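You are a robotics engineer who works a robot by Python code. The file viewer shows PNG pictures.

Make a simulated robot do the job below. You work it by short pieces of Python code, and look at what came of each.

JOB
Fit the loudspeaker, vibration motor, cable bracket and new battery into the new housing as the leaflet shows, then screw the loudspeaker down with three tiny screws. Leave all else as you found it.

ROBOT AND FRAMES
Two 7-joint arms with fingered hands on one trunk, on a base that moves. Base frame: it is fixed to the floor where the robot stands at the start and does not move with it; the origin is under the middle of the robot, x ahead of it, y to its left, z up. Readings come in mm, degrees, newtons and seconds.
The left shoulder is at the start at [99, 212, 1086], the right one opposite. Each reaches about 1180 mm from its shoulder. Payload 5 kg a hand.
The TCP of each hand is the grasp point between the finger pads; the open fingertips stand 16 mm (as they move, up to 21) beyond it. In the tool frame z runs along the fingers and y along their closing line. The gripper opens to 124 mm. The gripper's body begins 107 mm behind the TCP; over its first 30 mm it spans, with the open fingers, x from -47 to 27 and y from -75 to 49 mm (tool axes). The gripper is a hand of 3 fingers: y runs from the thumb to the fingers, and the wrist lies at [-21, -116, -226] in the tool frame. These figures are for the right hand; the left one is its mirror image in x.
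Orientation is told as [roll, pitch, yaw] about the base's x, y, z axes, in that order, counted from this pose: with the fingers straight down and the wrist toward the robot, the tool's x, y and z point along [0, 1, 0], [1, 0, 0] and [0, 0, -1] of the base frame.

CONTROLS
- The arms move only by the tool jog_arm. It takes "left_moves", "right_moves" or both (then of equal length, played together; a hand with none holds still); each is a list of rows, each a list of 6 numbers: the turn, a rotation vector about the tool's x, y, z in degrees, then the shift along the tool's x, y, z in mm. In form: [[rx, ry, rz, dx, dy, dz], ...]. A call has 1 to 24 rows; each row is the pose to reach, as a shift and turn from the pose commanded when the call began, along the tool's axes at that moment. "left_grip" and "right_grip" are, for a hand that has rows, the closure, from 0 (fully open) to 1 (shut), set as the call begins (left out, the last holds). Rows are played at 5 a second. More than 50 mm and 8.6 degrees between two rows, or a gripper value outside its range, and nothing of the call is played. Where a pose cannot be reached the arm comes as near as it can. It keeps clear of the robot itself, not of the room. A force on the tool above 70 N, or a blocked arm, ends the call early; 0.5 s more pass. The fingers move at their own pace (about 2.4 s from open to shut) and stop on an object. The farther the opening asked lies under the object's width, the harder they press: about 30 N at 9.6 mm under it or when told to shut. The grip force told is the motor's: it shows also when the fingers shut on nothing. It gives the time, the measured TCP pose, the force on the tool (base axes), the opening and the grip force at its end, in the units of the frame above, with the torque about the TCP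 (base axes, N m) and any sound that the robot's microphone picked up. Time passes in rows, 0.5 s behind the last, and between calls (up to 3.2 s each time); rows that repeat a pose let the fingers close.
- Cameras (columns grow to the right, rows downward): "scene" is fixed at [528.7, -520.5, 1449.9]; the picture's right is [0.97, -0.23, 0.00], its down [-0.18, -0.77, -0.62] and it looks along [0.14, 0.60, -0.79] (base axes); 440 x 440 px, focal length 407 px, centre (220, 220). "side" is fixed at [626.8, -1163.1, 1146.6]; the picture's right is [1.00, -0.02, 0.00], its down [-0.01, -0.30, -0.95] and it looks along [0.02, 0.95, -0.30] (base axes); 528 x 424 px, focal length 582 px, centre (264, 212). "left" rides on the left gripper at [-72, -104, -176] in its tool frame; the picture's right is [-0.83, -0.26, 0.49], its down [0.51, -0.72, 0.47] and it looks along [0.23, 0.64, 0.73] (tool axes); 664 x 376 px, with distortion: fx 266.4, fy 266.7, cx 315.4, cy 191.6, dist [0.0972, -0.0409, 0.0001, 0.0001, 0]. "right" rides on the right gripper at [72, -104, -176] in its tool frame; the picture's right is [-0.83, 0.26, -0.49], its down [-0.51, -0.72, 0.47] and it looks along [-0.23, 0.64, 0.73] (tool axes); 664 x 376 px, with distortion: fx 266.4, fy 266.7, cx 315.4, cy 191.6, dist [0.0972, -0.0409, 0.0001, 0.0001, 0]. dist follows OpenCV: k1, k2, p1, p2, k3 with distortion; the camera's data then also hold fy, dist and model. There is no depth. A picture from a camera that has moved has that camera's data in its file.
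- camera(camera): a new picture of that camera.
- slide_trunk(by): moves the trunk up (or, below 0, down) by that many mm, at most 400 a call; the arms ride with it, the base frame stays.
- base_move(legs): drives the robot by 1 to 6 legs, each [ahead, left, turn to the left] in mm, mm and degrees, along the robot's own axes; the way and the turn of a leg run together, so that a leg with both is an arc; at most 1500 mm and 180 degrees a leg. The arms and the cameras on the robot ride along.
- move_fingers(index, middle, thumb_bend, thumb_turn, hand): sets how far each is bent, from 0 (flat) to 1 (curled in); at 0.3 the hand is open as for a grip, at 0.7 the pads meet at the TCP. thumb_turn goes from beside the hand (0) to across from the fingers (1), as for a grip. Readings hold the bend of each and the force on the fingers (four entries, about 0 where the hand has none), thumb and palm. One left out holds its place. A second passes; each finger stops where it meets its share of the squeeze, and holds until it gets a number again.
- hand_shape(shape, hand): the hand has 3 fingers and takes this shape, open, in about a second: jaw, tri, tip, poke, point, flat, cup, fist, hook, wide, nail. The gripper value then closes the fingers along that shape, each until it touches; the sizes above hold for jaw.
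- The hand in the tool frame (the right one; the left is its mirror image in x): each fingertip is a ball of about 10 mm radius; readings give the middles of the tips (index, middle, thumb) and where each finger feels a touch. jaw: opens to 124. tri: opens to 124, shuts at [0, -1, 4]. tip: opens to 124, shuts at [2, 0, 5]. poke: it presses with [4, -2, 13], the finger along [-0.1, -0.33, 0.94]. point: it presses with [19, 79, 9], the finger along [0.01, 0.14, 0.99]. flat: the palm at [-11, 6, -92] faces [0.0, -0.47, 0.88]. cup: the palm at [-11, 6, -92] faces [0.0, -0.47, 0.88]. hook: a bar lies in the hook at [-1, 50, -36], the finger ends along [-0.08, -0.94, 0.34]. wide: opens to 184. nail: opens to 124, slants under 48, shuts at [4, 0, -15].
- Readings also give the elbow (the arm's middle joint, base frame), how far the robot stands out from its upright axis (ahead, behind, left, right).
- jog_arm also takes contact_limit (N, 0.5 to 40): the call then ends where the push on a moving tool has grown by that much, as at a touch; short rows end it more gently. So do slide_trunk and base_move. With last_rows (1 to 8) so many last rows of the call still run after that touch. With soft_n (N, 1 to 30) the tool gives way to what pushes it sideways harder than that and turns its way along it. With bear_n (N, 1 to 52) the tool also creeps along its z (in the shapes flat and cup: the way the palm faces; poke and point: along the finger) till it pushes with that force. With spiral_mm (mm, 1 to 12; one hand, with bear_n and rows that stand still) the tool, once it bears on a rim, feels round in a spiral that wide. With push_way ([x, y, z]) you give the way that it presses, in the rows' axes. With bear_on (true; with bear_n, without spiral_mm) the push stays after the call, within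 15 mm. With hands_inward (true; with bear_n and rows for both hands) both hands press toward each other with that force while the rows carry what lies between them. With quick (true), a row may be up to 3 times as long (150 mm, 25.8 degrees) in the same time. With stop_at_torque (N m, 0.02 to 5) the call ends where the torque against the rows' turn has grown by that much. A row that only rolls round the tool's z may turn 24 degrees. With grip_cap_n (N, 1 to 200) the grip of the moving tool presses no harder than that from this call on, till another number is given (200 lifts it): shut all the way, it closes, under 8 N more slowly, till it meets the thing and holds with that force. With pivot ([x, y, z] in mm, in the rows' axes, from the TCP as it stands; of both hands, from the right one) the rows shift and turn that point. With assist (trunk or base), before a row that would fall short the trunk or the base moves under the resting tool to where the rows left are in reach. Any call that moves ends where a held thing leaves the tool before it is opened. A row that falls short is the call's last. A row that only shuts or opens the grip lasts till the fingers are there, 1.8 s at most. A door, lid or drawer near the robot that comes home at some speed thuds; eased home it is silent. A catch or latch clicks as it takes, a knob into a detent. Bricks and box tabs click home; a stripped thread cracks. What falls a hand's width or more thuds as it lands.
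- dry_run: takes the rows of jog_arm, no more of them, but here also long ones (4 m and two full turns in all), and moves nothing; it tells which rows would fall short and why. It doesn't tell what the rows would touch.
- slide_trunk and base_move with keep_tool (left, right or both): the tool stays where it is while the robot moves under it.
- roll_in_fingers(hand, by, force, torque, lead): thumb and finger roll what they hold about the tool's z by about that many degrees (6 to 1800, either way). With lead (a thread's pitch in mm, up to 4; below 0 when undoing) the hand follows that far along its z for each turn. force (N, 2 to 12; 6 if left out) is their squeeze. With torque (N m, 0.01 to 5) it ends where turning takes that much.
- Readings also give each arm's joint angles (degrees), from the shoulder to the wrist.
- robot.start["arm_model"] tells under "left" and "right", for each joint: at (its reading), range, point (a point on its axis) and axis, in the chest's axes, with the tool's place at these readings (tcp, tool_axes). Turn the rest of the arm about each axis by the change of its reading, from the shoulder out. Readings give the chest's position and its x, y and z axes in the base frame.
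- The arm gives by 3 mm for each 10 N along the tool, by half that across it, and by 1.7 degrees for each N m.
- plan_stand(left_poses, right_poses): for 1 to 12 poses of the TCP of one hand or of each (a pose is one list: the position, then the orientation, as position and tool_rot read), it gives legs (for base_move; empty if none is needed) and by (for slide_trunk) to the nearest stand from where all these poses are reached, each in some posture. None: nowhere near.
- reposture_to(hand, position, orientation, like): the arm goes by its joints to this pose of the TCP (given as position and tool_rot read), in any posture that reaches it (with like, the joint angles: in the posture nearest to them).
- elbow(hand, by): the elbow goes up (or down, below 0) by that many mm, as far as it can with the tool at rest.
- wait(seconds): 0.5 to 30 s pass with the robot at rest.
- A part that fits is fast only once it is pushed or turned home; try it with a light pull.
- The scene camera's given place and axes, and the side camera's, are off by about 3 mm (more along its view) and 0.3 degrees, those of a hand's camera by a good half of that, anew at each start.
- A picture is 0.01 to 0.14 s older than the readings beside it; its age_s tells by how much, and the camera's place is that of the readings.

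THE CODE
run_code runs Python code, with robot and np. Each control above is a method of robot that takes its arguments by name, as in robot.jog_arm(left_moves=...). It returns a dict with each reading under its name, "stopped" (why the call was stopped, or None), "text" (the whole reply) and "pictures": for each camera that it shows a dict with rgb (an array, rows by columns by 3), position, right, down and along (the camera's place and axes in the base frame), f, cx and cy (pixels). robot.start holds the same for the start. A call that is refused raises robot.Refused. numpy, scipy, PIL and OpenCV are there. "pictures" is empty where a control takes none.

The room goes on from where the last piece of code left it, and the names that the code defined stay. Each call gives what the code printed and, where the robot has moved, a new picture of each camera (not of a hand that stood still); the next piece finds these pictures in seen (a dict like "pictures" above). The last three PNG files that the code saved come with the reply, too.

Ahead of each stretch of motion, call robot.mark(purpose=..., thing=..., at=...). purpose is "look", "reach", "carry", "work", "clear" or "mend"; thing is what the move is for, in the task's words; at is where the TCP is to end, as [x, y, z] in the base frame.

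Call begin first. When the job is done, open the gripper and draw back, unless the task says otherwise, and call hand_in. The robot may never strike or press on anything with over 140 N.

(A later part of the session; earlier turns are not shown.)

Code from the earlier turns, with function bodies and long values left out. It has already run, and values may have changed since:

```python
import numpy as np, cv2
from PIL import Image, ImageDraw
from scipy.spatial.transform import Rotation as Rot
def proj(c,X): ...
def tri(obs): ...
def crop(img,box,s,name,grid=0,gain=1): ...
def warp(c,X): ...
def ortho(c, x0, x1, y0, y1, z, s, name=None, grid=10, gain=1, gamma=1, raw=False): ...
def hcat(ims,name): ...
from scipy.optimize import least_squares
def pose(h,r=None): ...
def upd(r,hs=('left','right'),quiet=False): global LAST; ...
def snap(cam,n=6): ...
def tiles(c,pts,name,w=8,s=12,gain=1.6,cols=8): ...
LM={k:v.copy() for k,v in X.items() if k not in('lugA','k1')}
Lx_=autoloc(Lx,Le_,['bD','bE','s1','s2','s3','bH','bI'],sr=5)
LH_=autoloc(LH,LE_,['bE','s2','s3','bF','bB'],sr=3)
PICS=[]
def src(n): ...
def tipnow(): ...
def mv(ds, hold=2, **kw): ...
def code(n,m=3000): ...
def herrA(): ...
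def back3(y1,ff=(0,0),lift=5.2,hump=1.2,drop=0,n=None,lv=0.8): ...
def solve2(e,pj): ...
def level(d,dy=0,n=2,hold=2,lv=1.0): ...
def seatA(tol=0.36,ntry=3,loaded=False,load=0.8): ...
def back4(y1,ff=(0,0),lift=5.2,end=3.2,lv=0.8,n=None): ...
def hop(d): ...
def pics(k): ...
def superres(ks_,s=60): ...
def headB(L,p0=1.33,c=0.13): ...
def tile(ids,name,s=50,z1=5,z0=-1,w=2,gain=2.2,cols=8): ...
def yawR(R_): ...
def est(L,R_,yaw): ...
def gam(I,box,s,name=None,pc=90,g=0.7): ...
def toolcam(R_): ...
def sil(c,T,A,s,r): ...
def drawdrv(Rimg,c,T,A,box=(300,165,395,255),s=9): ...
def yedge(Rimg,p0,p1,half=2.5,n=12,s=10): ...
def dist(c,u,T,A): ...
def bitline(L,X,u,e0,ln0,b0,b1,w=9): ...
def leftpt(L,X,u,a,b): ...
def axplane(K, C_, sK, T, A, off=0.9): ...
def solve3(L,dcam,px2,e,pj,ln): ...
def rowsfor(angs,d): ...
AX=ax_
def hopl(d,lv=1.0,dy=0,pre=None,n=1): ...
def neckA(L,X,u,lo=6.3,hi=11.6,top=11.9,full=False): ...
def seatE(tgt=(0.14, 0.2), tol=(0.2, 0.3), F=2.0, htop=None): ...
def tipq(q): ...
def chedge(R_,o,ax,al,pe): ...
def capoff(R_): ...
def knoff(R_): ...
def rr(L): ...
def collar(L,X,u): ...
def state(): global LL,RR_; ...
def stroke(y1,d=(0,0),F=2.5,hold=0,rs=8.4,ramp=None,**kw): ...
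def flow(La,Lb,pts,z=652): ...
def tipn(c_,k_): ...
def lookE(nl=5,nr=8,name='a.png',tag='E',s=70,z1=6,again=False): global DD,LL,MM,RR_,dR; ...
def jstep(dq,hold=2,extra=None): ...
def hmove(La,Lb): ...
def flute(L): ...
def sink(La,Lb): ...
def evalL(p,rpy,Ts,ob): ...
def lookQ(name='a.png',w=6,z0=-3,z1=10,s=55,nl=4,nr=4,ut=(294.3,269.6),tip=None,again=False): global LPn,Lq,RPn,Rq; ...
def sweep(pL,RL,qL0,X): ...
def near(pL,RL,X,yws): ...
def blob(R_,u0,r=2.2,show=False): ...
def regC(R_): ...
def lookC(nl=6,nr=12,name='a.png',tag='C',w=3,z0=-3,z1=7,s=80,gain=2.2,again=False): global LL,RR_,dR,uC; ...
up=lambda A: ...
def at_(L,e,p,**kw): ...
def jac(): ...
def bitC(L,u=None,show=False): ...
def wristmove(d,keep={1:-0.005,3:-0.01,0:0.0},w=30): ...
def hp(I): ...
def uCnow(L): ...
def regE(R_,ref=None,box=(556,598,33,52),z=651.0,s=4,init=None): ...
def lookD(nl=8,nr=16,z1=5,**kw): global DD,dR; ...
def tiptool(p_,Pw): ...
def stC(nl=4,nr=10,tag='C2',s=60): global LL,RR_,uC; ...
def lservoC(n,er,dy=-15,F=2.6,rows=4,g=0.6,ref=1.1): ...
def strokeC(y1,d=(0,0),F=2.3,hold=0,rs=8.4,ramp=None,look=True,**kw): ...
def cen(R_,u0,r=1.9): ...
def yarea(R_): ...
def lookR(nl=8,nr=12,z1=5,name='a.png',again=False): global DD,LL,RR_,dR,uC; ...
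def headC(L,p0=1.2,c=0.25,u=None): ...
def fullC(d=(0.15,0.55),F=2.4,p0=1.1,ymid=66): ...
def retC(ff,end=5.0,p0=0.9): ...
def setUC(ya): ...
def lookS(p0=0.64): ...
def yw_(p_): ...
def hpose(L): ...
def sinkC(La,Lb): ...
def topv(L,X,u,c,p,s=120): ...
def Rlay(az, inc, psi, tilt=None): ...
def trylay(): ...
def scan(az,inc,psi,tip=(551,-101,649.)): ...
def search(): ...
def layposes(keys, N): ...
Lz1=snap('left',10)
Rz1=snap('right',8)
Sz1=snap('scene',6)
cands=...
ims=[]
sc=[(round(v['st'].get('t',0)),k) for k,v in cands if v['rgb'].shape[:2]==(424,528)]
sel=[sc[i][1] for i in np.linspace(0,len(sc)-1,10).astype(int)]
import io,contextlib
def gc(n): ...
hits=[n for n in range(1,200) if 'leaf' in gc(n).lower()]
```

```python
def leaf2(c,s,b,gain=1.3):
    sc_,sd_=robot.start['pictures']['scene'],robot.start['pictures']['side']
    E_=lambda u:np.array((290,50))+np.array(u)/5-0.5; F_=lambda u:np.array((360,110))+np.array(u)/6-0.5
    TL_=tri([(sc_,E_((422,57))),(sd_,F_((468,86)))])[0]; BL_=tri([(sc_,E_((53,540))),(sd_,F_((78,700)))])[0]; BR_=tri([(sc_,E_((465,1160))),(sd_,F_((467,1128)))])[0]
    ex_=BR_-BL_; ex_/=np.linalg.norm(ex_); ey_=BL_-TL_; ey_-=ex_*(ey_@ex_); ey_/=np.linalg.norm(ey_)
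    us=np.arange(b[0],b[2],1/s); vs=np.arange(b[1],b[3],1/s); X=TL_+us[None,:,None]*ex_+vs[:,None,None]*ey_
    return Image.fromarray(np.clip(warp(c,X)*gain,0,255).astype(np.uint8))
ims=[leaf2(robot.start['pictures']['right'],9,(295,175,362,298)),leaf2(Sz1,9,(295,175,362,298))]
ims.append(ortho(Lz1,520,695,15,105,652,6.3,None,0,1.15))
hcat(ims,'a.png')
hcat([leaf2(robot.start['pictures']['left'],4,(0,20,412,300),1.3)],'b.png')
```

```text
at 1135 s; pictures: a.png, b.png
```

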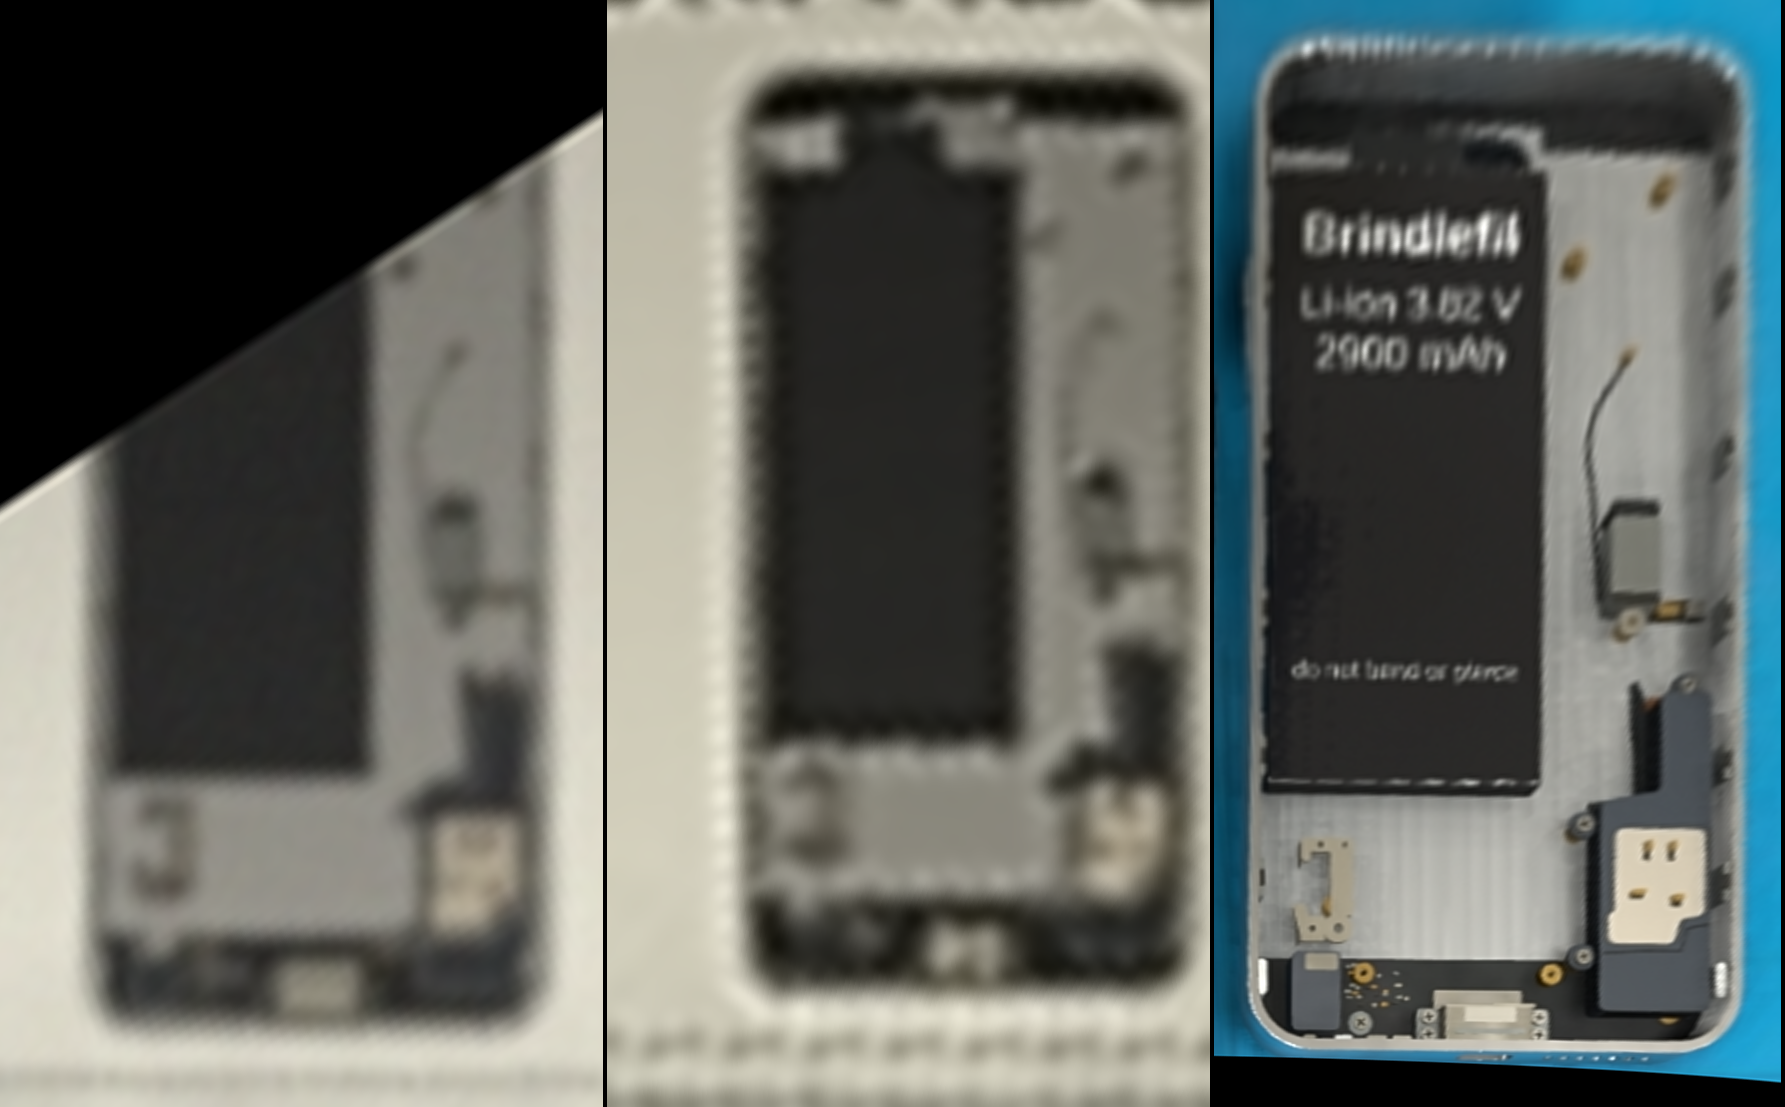

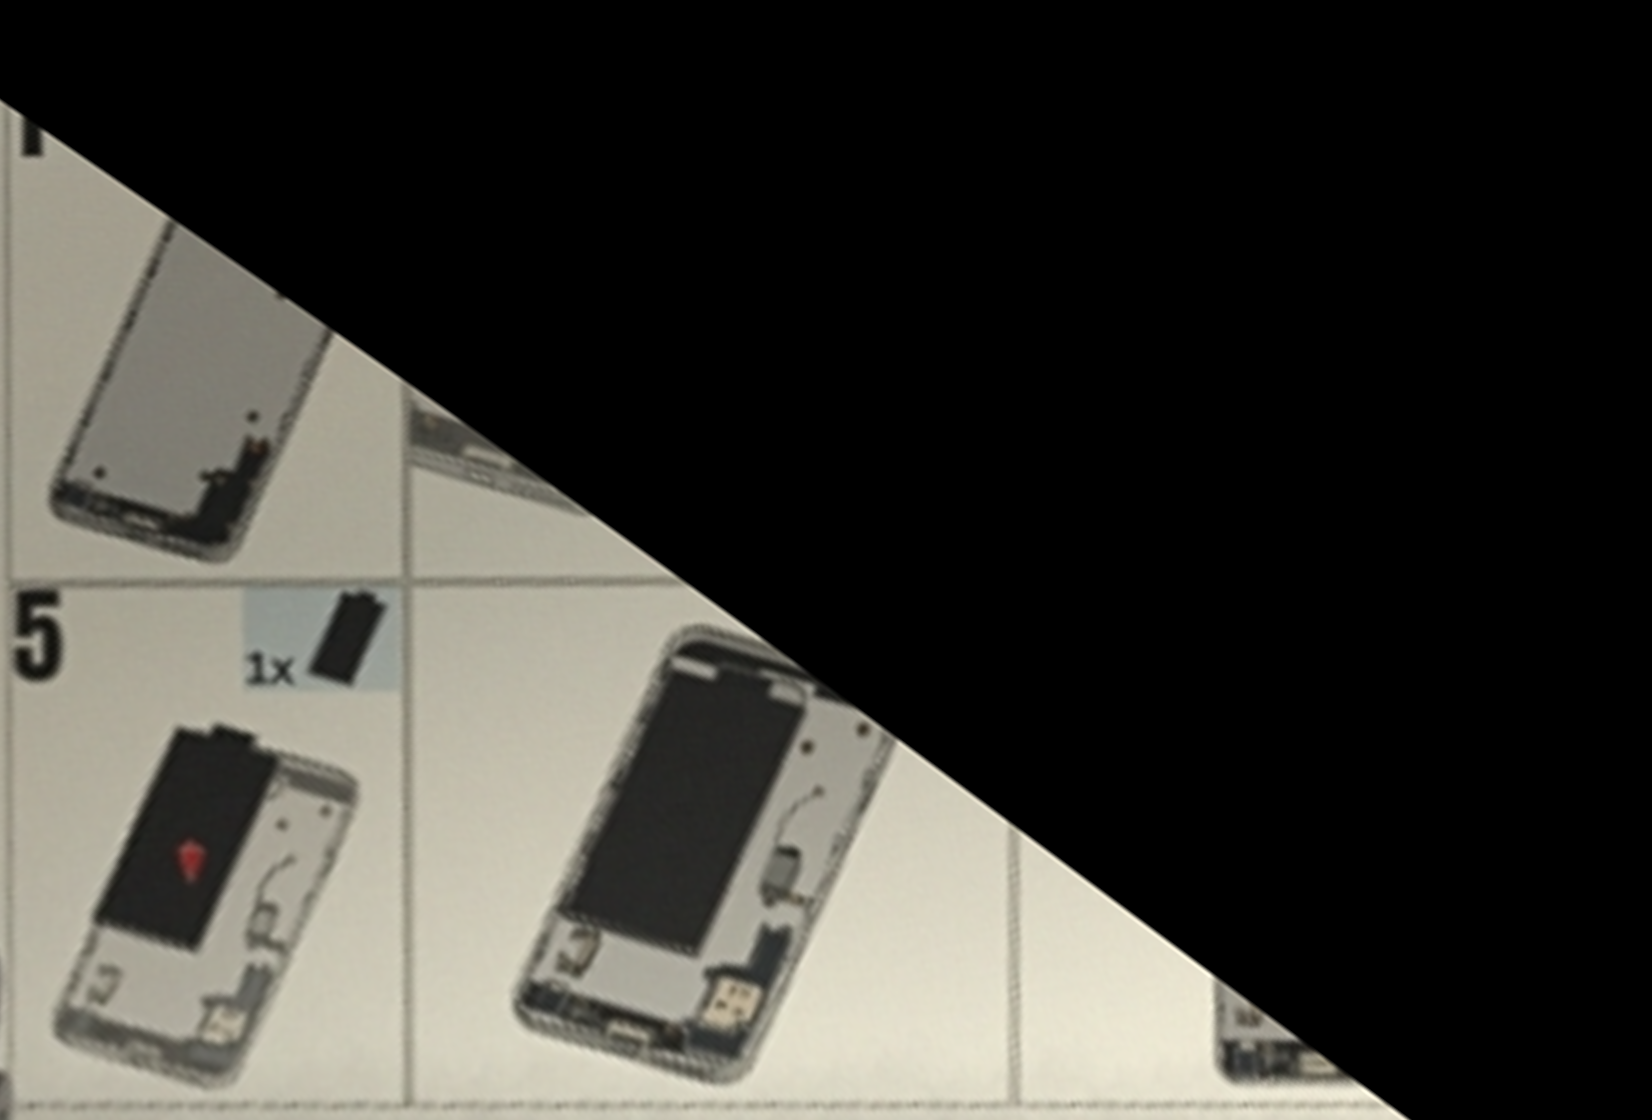

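```python
Xb=np.array([553,87,651.5]); out=[]
for k,v in cands:
    try:
        if v['rgb'].shape[:2]!=(376,664): continue
        u=proj(v,Xb); h,w=v['rgb'].shape[:2]; d=Xb-np.array(v['position'])
        if 15<u[0]<w-15 and 15<u[1]<h-15 and d@np.array(v['along'])>0:
            sc_=np.linalg.norm(proj(v,Xb+[1,0,0])-u); out.append((round(v['st'].get('t',0),1),k,round(float(sc_),1)))
    except Exception as ex: pass
out.sort(); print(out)
for n in range(56,70): print(gc(n)[:900])
```

```text
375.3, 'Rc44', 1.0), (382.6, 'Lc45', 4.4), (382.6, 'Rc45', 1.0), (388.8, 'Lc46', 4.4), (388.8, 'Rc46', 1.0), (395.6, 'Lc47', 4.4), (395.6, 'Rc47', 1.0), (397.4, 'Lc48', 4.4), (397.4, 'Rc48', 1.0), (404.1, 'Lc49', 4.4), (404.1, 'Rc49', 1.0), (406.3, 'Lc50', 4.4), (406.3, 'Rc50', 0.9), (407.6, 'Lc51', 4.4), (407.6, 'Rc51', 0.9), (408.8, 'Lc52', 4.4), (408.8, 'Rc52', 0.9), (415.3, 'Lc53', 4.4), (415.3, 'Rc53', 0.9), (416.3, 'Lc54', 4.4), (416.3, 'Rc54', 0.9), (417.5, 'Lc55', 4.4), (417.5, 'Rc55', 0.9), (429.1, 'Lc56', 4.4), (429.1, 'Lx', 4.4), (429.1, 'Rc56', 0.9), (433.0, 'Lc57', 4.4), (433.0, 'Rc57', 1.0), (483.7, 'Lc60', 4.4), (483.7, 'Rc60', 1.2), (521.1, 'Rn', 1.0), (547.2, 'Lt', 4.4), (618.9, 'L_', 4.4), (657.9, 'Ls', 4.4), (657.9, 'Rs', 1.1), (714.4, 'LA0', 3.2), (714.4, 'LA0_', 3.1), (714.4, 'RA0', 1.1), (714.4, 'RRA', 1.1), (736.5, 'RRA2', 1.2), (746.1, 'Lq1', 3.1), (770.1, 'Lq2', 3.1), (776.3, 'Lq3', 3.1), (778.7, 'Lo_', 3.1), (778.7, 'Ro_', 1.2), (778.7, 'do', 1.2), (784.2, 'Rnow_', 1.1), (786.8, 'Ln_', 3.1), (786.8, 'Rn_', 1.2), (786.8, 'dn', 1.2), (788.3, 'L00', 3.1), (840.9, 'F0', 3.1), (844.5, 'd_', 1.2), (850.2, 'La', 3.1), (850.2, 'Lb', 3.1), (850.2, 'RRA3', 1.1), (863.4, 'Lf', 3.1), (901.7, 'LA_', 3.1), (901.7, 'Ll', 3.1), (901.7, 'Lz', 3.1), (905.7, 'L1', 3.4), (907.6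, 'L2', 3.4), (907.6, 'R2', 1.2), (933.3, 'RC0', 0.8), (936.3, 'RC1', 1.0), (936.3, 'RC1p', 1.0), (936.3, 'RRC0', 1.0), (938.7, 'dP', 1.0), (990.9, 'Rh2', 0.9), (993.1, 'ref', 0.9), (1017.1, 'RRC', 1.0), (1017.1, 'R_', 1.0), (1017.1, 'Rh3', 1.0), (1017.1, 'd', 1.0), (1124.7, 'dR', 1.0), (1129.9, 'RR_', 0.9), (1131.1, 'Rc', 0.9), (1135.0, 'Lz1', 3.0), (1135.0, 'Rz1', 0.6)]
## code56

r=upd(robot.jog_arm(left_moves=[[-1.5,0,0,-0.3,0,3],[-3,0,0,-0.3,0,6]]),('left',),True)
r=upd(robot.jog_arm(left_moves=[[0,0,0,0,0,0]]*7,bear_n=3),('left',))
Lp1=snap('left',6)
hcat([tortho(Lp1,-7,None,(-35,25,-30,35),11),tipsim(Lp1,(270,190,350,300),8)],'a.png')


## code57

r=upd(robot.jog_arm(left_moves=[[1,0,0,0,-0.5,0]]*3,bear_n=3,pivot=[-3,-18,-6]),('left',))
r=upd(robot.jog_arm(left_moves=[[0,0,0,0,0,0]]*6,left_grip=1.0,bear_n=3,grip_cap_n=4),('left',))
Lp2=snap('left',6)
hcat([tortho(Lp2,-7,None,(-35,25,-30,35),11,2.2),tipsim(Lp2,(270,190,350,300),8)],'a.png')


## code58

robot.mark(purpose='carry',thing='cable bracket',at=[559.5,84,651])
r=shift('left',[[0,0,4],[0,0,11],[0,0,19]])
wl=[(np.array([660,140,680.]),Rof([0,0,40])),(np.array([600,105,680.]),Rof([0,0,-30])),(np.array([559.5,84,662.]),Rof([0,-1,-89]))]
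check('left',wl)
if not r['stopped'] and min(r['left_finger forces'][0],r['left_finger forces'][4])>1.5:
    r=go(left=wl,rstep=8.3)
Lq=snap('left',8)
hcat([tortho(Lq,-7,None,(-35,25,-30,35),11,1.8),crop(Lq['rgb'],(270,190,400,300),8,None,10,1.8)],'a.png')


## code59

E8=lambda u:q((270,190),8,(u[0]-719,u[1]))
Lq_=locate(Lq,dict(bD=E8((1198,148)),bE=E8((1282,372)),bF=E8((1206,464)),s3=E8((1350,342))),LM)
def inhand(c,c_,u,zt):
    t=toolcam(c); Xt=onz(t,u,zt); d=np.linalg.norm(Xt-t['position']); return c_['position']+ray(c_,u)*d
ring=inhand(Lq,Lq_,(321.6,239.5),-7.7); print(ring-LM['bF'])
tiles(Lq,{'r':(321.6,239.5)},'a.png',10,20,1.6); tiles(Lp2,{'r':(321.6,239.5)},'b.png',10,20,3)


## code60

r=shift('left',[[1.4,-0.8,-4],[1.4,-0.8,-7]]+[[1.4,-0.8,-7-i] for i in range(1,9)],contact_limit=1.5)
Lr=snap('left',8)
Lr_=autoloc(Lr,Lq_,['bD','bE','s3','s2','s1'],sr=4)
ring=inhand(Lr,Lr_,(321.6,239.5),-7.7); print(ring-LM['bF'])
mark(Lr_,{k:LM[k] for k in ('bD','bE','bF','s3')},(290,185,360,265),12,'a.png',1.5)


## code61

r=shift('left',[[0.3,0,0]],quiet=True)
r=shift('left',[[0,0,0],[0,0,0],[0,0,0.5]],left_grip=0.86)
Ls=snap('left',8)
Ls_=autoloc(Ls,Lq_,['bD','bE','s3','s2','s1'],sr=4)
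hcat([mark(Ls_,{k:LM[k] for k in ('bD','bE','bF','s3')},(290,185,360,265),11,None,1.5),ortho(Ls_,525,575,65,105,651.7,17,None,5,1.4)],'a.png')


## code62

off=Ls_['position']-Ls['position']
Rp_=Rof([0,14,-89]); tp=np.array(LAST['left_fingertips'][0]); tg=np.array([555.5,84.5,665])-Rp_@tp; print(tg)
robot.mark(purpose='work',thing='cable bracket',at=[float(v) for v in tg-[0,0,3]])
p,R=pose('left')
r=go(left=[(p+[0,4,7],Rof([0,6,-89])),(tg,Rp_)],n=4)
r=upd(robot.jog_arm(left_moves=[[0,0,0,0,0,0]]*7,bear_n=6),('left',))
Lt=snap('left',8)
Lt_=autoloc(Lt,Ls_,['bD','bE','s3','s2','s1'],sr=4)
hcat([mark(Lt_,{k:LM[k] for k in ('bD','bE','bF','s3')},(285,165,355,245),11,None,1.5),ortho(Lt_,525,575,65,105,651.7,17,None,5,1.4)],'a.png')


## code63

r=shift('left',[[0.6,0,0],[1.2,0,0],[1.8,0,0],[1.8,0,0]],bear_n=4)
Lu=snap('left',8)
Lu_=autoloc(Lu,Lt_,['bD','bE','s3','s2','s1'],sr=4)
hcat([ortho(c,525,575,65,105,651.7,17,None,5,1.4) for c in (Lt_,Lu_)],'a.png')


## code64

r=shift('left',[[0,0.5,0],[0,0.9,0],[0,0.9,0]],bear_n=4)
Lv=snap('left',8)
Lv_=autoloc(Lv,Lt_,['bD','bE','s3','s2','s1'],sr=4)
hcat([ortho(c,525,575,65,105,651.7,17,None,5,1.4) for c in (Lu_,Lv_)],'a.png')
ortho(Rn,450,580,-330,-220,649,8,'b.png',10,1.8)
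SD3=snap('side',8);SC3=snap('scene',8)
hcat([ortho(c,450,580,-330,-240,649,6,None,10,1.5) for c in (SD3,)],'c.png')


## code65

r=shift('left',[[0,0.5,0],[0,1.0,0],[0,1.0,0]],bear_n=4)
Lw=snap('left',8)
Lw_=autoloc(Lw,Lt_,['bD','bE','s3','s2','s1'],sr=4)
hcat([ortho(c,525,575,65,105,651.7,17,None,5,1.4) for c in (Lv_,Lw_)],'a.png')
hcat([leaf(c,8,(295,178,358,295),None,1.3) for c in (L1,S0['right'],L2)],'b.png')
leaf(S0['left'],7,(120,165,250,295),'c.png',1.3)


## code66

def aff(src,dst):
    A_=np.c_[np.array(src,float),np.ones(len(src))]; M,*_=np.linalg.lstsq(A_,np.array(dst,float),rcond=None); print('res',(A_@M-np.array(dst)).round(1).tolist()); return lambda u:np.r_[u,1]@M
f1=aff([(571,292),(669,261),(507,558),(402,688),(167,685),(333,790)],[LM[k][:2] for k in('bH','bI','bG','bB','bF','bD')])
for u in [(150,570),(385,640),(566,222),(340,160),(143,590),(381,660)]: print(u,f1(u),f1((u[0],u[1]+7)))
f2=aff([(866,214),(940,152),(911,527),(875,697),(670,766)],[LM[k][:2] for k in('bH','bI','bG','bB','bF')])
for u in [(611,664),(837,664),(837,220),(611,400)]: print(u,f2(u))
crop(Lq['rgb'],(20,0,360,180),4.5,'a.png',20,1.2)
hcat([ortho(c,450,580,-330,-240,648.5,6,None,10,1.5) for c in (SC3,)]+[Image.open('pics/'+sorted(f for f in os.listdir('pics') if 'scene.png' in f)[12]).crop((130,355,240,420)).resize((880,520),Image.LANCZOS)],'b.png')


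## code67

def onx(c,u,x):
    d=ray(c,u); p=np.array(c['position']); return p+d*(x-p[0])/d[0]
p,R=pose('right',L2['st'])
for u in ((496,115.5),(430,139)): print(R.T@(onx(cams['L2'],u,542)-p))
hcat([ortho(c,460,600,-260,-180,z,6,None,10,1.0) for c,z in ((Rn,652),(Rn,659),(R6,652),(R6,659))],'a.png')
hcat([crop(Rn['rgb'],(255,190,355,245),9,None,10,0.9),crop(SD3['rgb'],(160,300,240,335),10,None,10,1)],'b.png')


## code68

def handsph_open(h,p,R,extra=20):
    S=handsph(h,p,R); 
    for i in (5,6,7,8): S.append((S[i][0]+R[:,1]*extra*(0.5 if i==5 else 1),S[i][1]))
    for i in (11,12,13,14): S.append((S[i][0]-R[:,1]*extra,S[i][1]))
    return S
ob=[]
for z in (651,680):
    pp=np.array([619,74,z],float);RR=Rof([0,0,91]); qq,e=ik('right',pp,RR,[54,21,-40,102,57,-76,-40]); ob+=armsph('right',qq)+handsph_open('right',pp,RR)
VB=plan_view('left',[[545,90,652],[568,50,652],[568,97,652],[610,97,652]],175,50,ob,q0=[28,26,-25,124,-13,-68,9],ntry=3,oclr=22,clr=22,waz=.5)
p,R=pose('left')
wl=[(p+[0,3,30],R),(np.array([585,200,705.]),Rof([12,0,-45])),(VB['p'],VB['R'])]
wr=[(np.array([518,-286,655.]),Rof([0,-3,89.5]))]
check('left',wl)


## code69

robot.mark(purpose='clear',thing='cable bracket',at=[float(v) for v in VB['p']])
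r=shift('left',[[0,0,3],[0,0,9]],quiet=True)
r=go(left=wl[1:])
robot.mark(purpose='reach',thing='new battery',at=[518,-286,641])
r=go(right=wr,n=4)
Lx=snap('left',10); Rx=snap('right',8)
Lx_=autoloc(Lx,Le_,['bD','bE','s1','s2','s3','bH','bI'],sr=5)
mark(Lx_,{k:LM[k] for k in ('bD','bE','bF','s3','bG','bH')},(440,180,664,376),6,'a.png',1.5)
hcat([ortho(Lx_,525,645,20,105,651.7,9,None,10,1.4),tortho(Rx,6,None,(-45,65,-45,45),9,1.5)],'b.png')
at 1135 s; pictures: none, as the robot has not moved
```

```python
print([o for o in out if o[0]<300 and o[2]>1.4])
print({k:np.round(v,1).tolist() for k,v in LM.items()})
def lab(im,t):
    ImageDraw.Draw(im).text((3,im.height-14),t,fill='yellow'); return im
ks=['Le_','Ls_','Lw_','Lx_','Lc1','LA0','Lz1']
hcat([lab(ortho(globals()[k],528,574,74,100,651.7,10,None,5,1.4),k+' %.0f'%globals()[k]['st']['t']) for k in ks],'a.png')
```

```text
[(27.5, 'La_', 1.9), (29.5, 'Lb_', 1.9), (31.3, 'Lc_', 1.9), (34.4, 'Ld', 1.9), (34.4, 'Ld_', 1.9), (36.3, 'Le', 1.9), (36.3, 'Le_', 1.9), (51.6, 'Lj', 1.9), (51.6, 'Lj_', 1.9), (53.7, 'Lk', 1.9), (53.7, 'Lk_', 1.9), (54.3, 'Lk2', 1.9), (56.2, 'Ll_', 1.9), (58.6, 'Lm', 1.9), (58.6, 'Lm_', 1.9), (95.5, 'Lx_', 2.3), (106.1, 'LB', 2.3), (106.1, 'LB_', 2.3), (108.9, 'LC', 2.3), (108.9, 'LC_', 2.3), (110.8, 'LD', 2.3), (110.8, 'LD_', 2.3), (115.1, 'LE', 2.3), (115.1, 'LE_', 2.3), (118.2, 'LF', 2.3), (118.2, 'LF_', 2.3), (119.6, 'LG', 2.3), (119.6, 'LG_', 2.3), (121.0, 'LH', 2.3), (121.0, 'LH_', 2.3), (179.7, 'Lb1', 4.3), (181.0, 'Lb2', 4.3), (181.5, 'L3p', 4.3), (181.5, 'Lb3', 4.3), (183.1, 'Lb4', 4.3), (185.5, 'Lb5', 4.3), (185.9, 'Lb6', 4.3), (186.5, 'Lb7', 4.3), (187.0, 'Lb8', 4.3), (187.9, 'Lb9', 4.3), (188.5, 'Lb10', 4.3), (189.9, 'Lb11', 4.3), (190.7, 'Lb12', 4.3), (191.3, 'Lb13', 4.3), (191.6, 'Lb14',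 4.3), (192.9, 'Lb15', 4.3), (194.6, 'Lb16', 4.3), (199.2, 'Lb17', 4.3), (200.6, 'Lb18', 4.3), (201.9, 'Lb19', 4.3), (203.3, 'Lb20', 4.3), (204.6, 'Lb21', 4.3), (205.9, 'Lb22', 4.3), (207.2, 'Lb23', 4.3), (208.3, 'Lb24', 4.3), (209.4, 'Lb25', 4.3), (210.5, 'Lb26', 4.3), (214.3, 'Lf1', 4.3), (219.5, 'Lg1', 1.5), (221.6, 'Lg2', 1.6), (225.2, 'Lg3', 1.6), (227.3, 'Lg4', 1.5), (230.1, 'Lg5', 1.9), (239.8, 'Lg7', 1.8), (244.2, 'Lg9', 1.8), (258.1, 'Lg11', 1.8), (268.4, 'Lc1', 4.3), (269.8, 'Lc2', 4.4), (271.7, 'Lc3', 4.4), (276.0, 'Lc4', 4.4), (277.3, 'Lc5', 4.4), (279.0, 'Lc6', 4.4), (280.8, 'Lc7', 4.4), (281.7, 'Lc8', 4.4), (284.1, 'Lc9', 4.4), (285.4, 'Lc10', 4.4), (286.7, 'Lc11', 4.4), (288.8, 'Lc12', 4.4)]
{'bA': [540.8, 45.1, 651.3], 'bB': [561.6, 45.4, 651.3], 'bC': [584.2, 29.3, 651.3], 'bD': [538.3, 49.5, 651.3], 'bE': [537.9, 79.5, 651.3], 'bF': [549.0, 84.4, 651.3], 'bG': [594.1, 38.2, 651.3], 'bH': [651.6, 47.8, 651.3], 'bI': [663.3, 34.1, 651.3], 'ring': [533.0, 29.4, 649.7], 's1': [531.6, 51.4, 651.2], 's2': [531.1, 69.2, 651.7], 's3': [530.5, 79.5, 650.2], 'pA': [540.8, 45.0, 651.8], 'k1': [549.8, 37.8, 654.0], 'k2': [549.1, 31.6, 654.0], 'k3': [556.9, 36.3, 654.0], 'k4': [556.9, 32.6, 654.0]}
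at 1135 s; pictures: a.png
```

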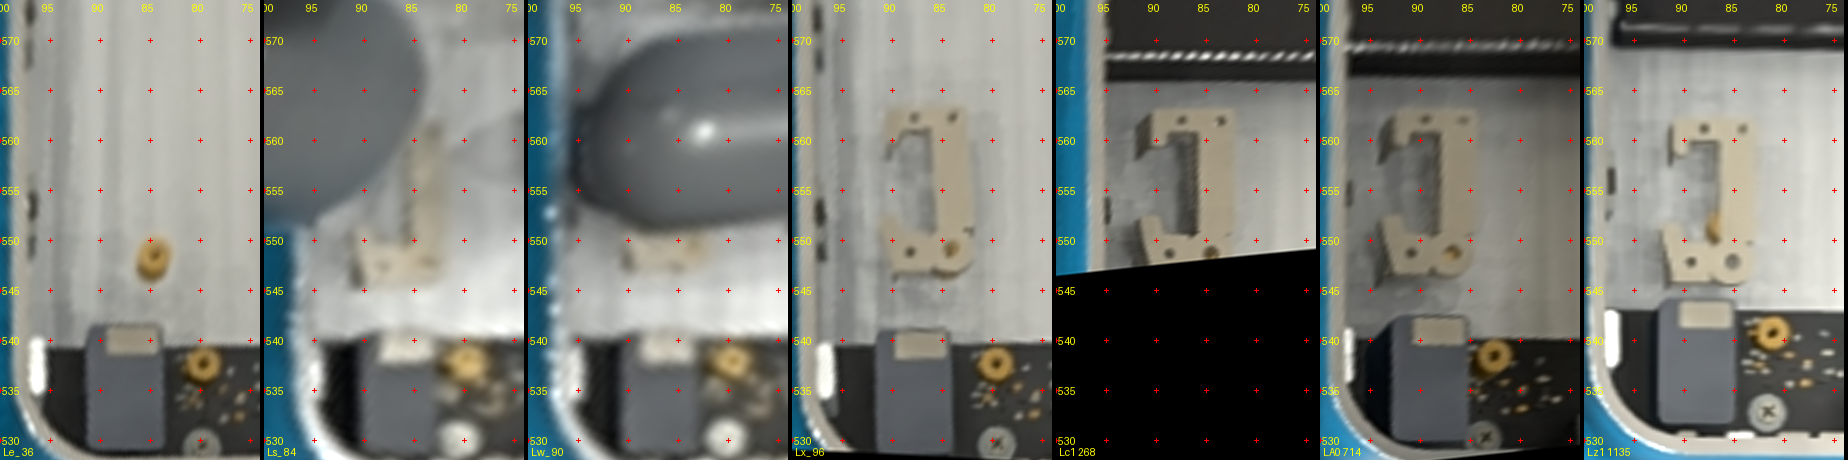

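```python
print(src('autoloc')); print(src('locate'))
u0={k:proj(Lz1,LM[k]+[2.3,1.5,0]).round(1) for k in ('bD','bE','s1','s2','s3','bH','bI','bG','bF')}; print(u0)
ps=[p for p in PICS if p[0]>714]
sel=[]
for p in ps:
    L=p[2]
    if isinstance(L,dict) and 'rgb' in L:
        u=proj(L,Xb)
        if 10<u[0]<650 and 10<u[1]<366: sel.append((p[0],L))
print(len(sel),sel[0][0],sel[-1][0])
idx=np.linspace(0,len(sel)-1,12).astype(int)
hcat([lab(ortho(sel[i][1],533,570,78,98,651.7,7.5,None,0,1.5),'%.0f'%sel[i][0]) for i in idx],'a.png')
tiles(Lz1,{k:tuple(v) for k,v in u0.items()},'b.png',10,10,1.2)
```

```text
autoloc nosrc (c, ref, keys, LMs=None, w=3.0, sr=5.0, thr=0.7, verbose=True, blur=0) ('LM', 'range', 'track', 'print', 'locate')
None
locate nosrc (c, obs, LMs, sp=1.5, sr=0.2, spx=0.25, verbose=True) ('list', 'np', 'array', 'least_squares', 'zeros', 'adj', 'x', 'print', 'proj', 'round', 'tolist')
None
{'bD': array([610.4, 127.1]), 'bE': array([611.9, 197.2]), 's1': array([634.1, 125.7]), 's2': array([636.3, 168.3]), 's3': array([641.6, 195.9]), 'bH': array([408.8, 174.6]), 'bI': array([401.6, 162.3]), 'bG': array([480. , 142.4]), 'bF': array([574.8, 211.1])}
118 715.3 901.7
at 1135 s; pictures: a.png, b.png
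```

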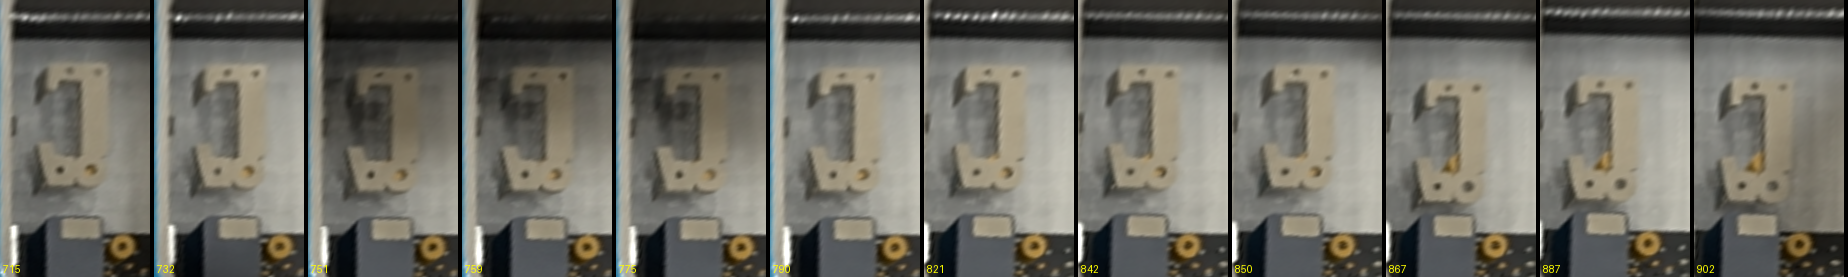

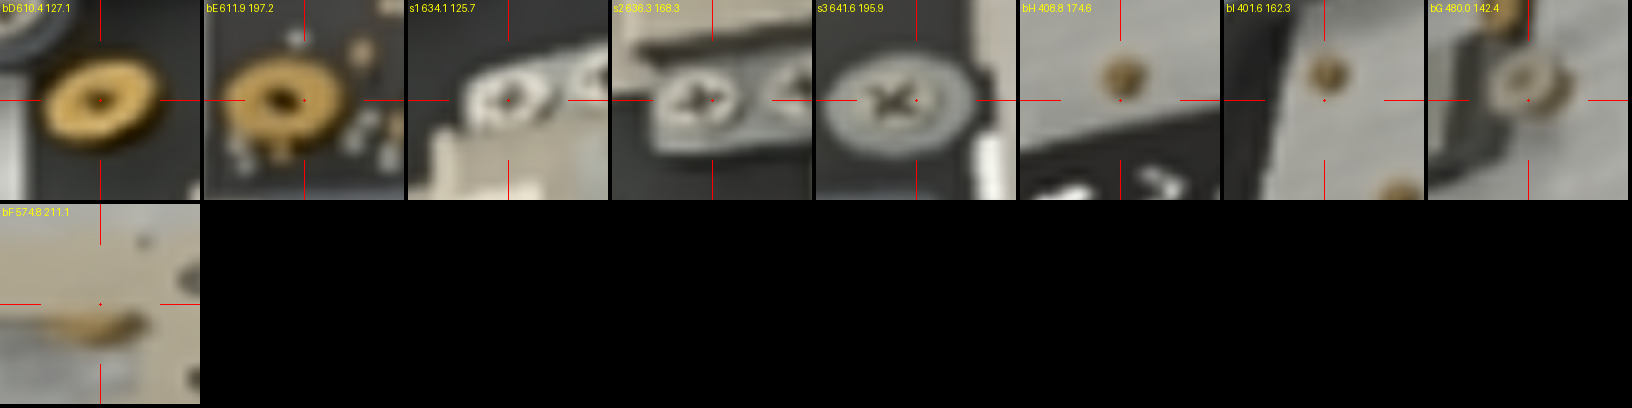

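```python
obsz=dict(bD=(610.4,127.1),bE=(609.8,197.2),s1=(634.3,125.7),s2=(635.0,168.3),s3=(639.2,196.1),bH=(409.2,172.5),bI=(402,159.9))
def hreg(c,obs,verbose=True):
    # housing moved by a shift and a turn about z; returns the camera in the housing's original frame
    def mk(x):
        Rz=Rot.from_rotvec(np.radians(x[3:6])).as_matrix(); o=np.array([600,57,651.]); c2=dict(c)
        c2['position']=o+Rz@(np.array(c['position'])-o)+x[:3]
        for k in ('right','down','along'): c2[k]=Rz@np.array(c[k])
        return c2
    f=lambda x:np.r_[np.concatenate([(proj(mk(x),LM[k])-np.array(u))/0.3 for k,u in obs.items()]),x[:2]/5,x[2]/1.5,x[3:5]/0.3,x[5]/2]
    s=least_squares(f,np.zeros(6))
    if verbose: print(s.x.round(2),(s.fun[:-6]*0.3).round(1))
    return mk(s.x)
Lz1_=hreg(Lz1,obsz)
hcat([ortho(c,528,574,72,100,651.7,16,None,5,1.2) for c in (Lx_,Lz1_)]+[ortho(c,580,645,22,56,652,11.3,None,5,1.3) for c in (LH_,Lz1_)],'a.png')
hcat([ortho(c,555,690,20,100,653.5,7,None,10,1.3) for c in (LH_,Lz1_)],'b.png')
```

```text
[-2.36 -0.5  -0.19 -0.24  0.02  0.96] [ 0.  -0.2  0.1 -0.1 -0.3  0.1 -0.1  0.2  0.3  0.1 -0.1 -0.2  0.2  0. ]
at 1135 s; pictures: a.png, b.png
```

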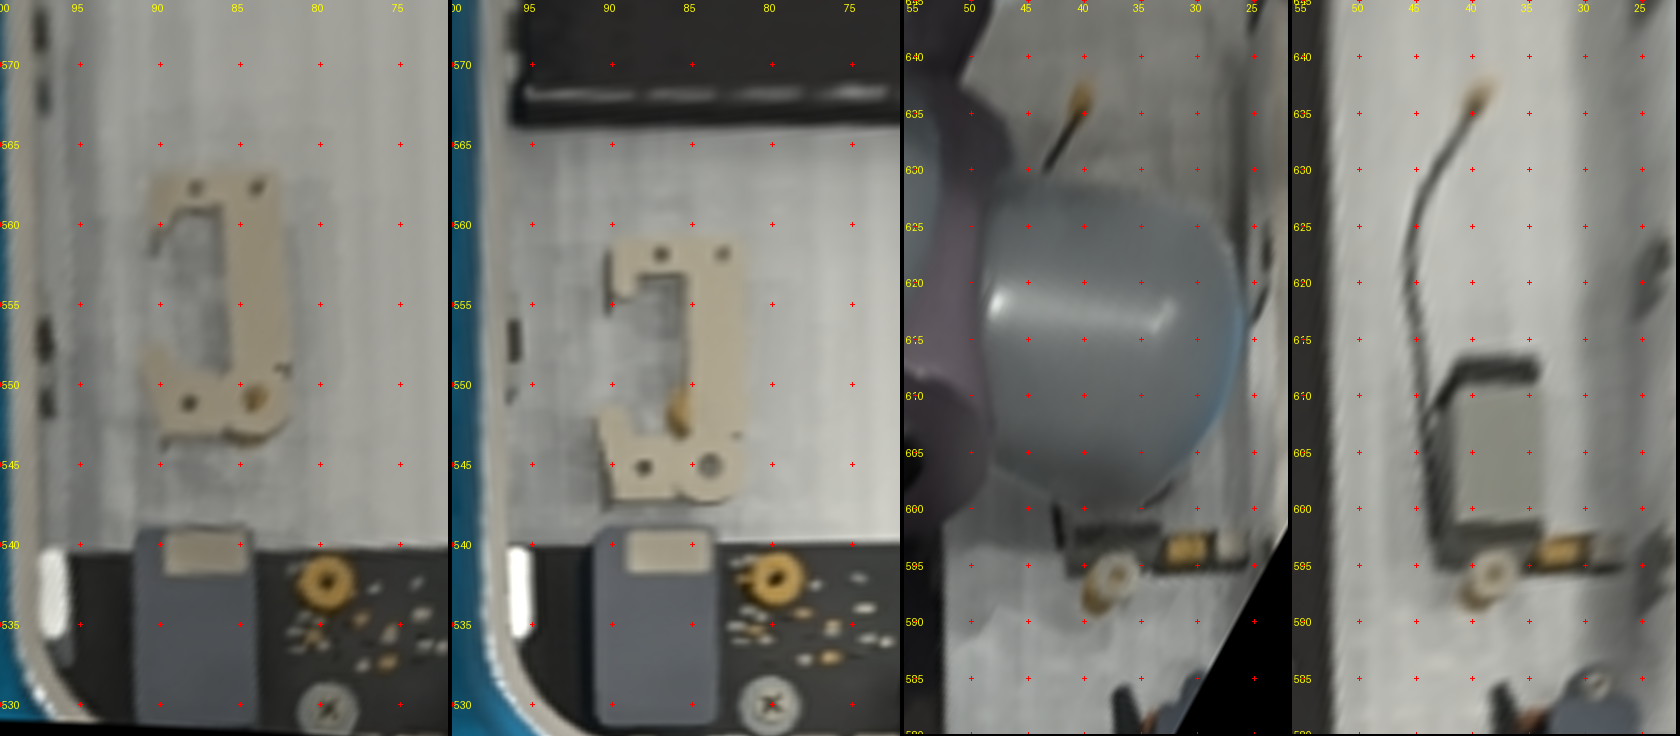

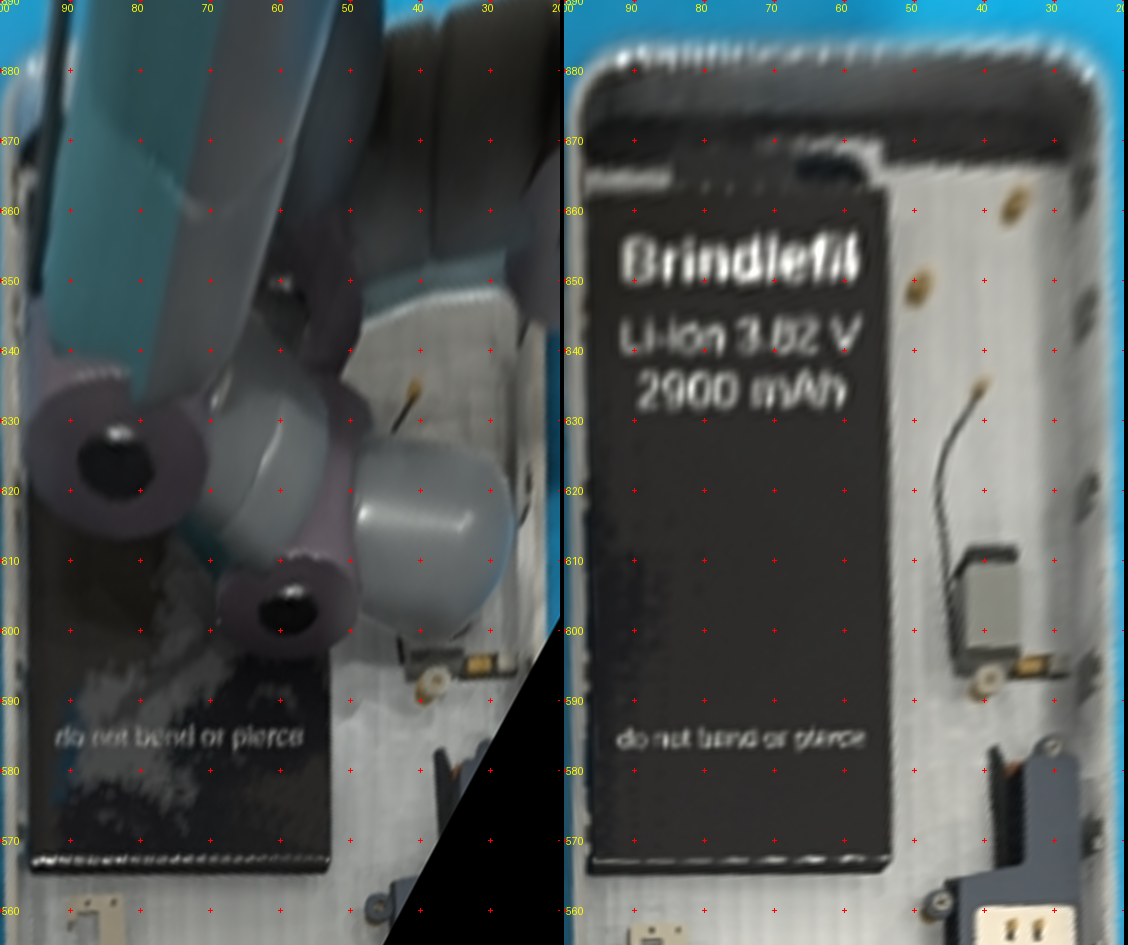

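```python
print(proj(Rz1,tipnow()).round(1),proj(Rz1,tipnow()+pose('right')[1]@AX*3).round(1))
r=mv([[0,0,-5],[0,0,-9],[0,0,-11],[0,0,-12.5],[0,0,-14],[0,0,-15.3]],hold=0,contact_limit=2.0)
p,R=pose('right'); print([(p+R@np.array(t_)).round(1) for t_ in r['right_fingertips']],r['right_tool_rot'])
Rz2=snap('right',8); Sz2=snap('scene',8)
hcat([crop(Rz2['rgb'],(250,200,360,300),8,None,10,1.6),crop(Sz2['rgb'],(120,275,220,375),8,None,10,1.2)],'a.png')
```

```text
[293.4 270.1] [291.9 271.5]
t 1136.5 None F [0.2, -0.6, -0.7] ff [4.7 4.7 4.7] tip [ 550.9 -102.3  647.1] []
[array([ 513.1, -130.3,  660.7]), array([ 519.7, -124.7,  678.4]), array([ 529.1, -142.2,  665.2])] [-61.9, 2.2, 147.2]
at 1137 s; pictures: scene, right, side, a.png
```

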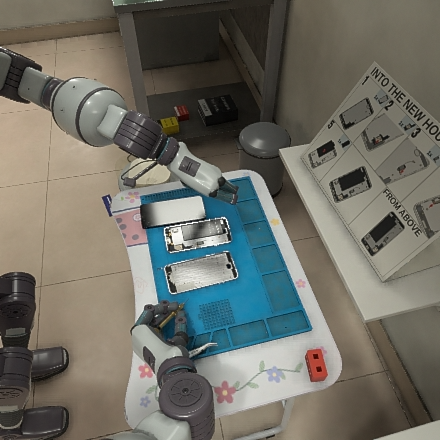

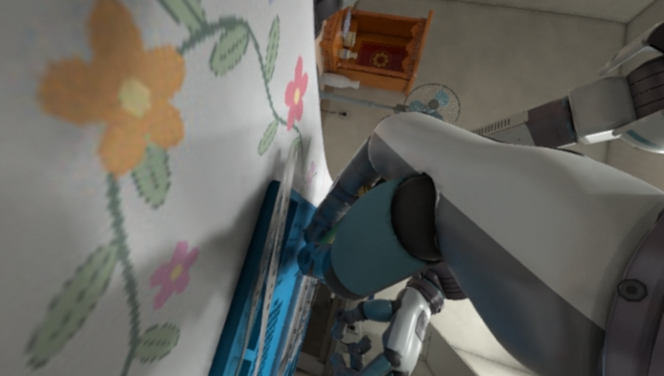

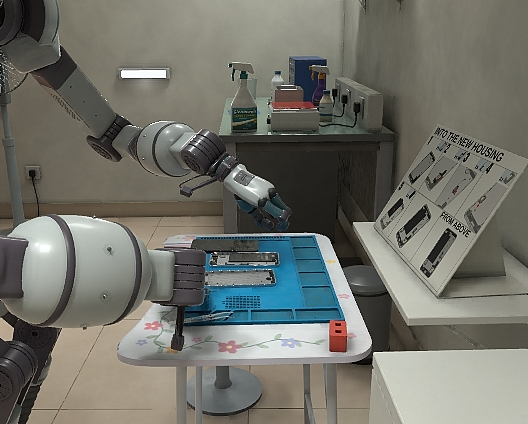

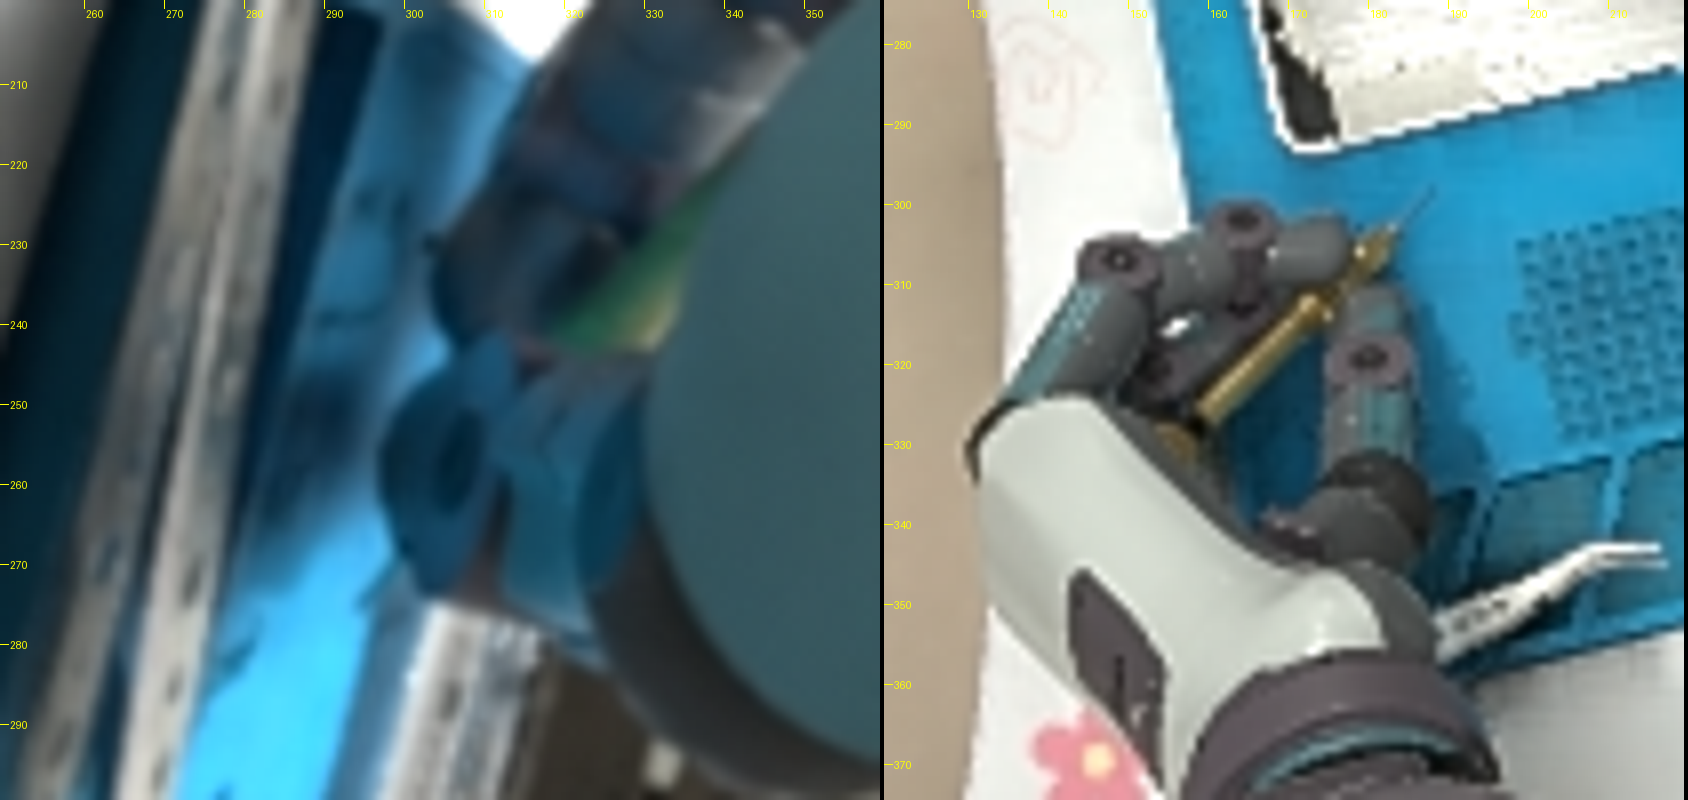

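```python
robot.mark(purpose='clear',thing='screwdriver (let it down on the mat)',at=[float(x) for x in pose('right')[0]])
r=robot.move_fingers(thumb_bend=0.68,hand='right'); upd(r,('right',),quiet=True)
print(r['t'],r['stopped'],r['right_bend'],r['right_fingertips'],r['right_finger forces'],r.get('right_touch'),[l for l in r['text'].split('\n') if 'sound' in l or 'heard' in l])
Rz3=snap('right',8); Sz3=snap('scene',8)
hcat([crop(Rz3['rgb'],(250,170,380,300),6,None,10,1.6),crop(Sz3['rgb'],(120,275,220,375),8,None,10,1.2)],'a.png')
```

```text
1137.9 None [0.67, 0.7, 0.67, 1.0] [[4.1, 13.5, 5.0], [-15.6, 10.3, 3.8], [0.4, -14.9, 4.2]] [0.1, 0.0, 0.0, 0.0, 0.0, 0.0] None []
at 1138 s; pictures: scene, right, side, a.png
```

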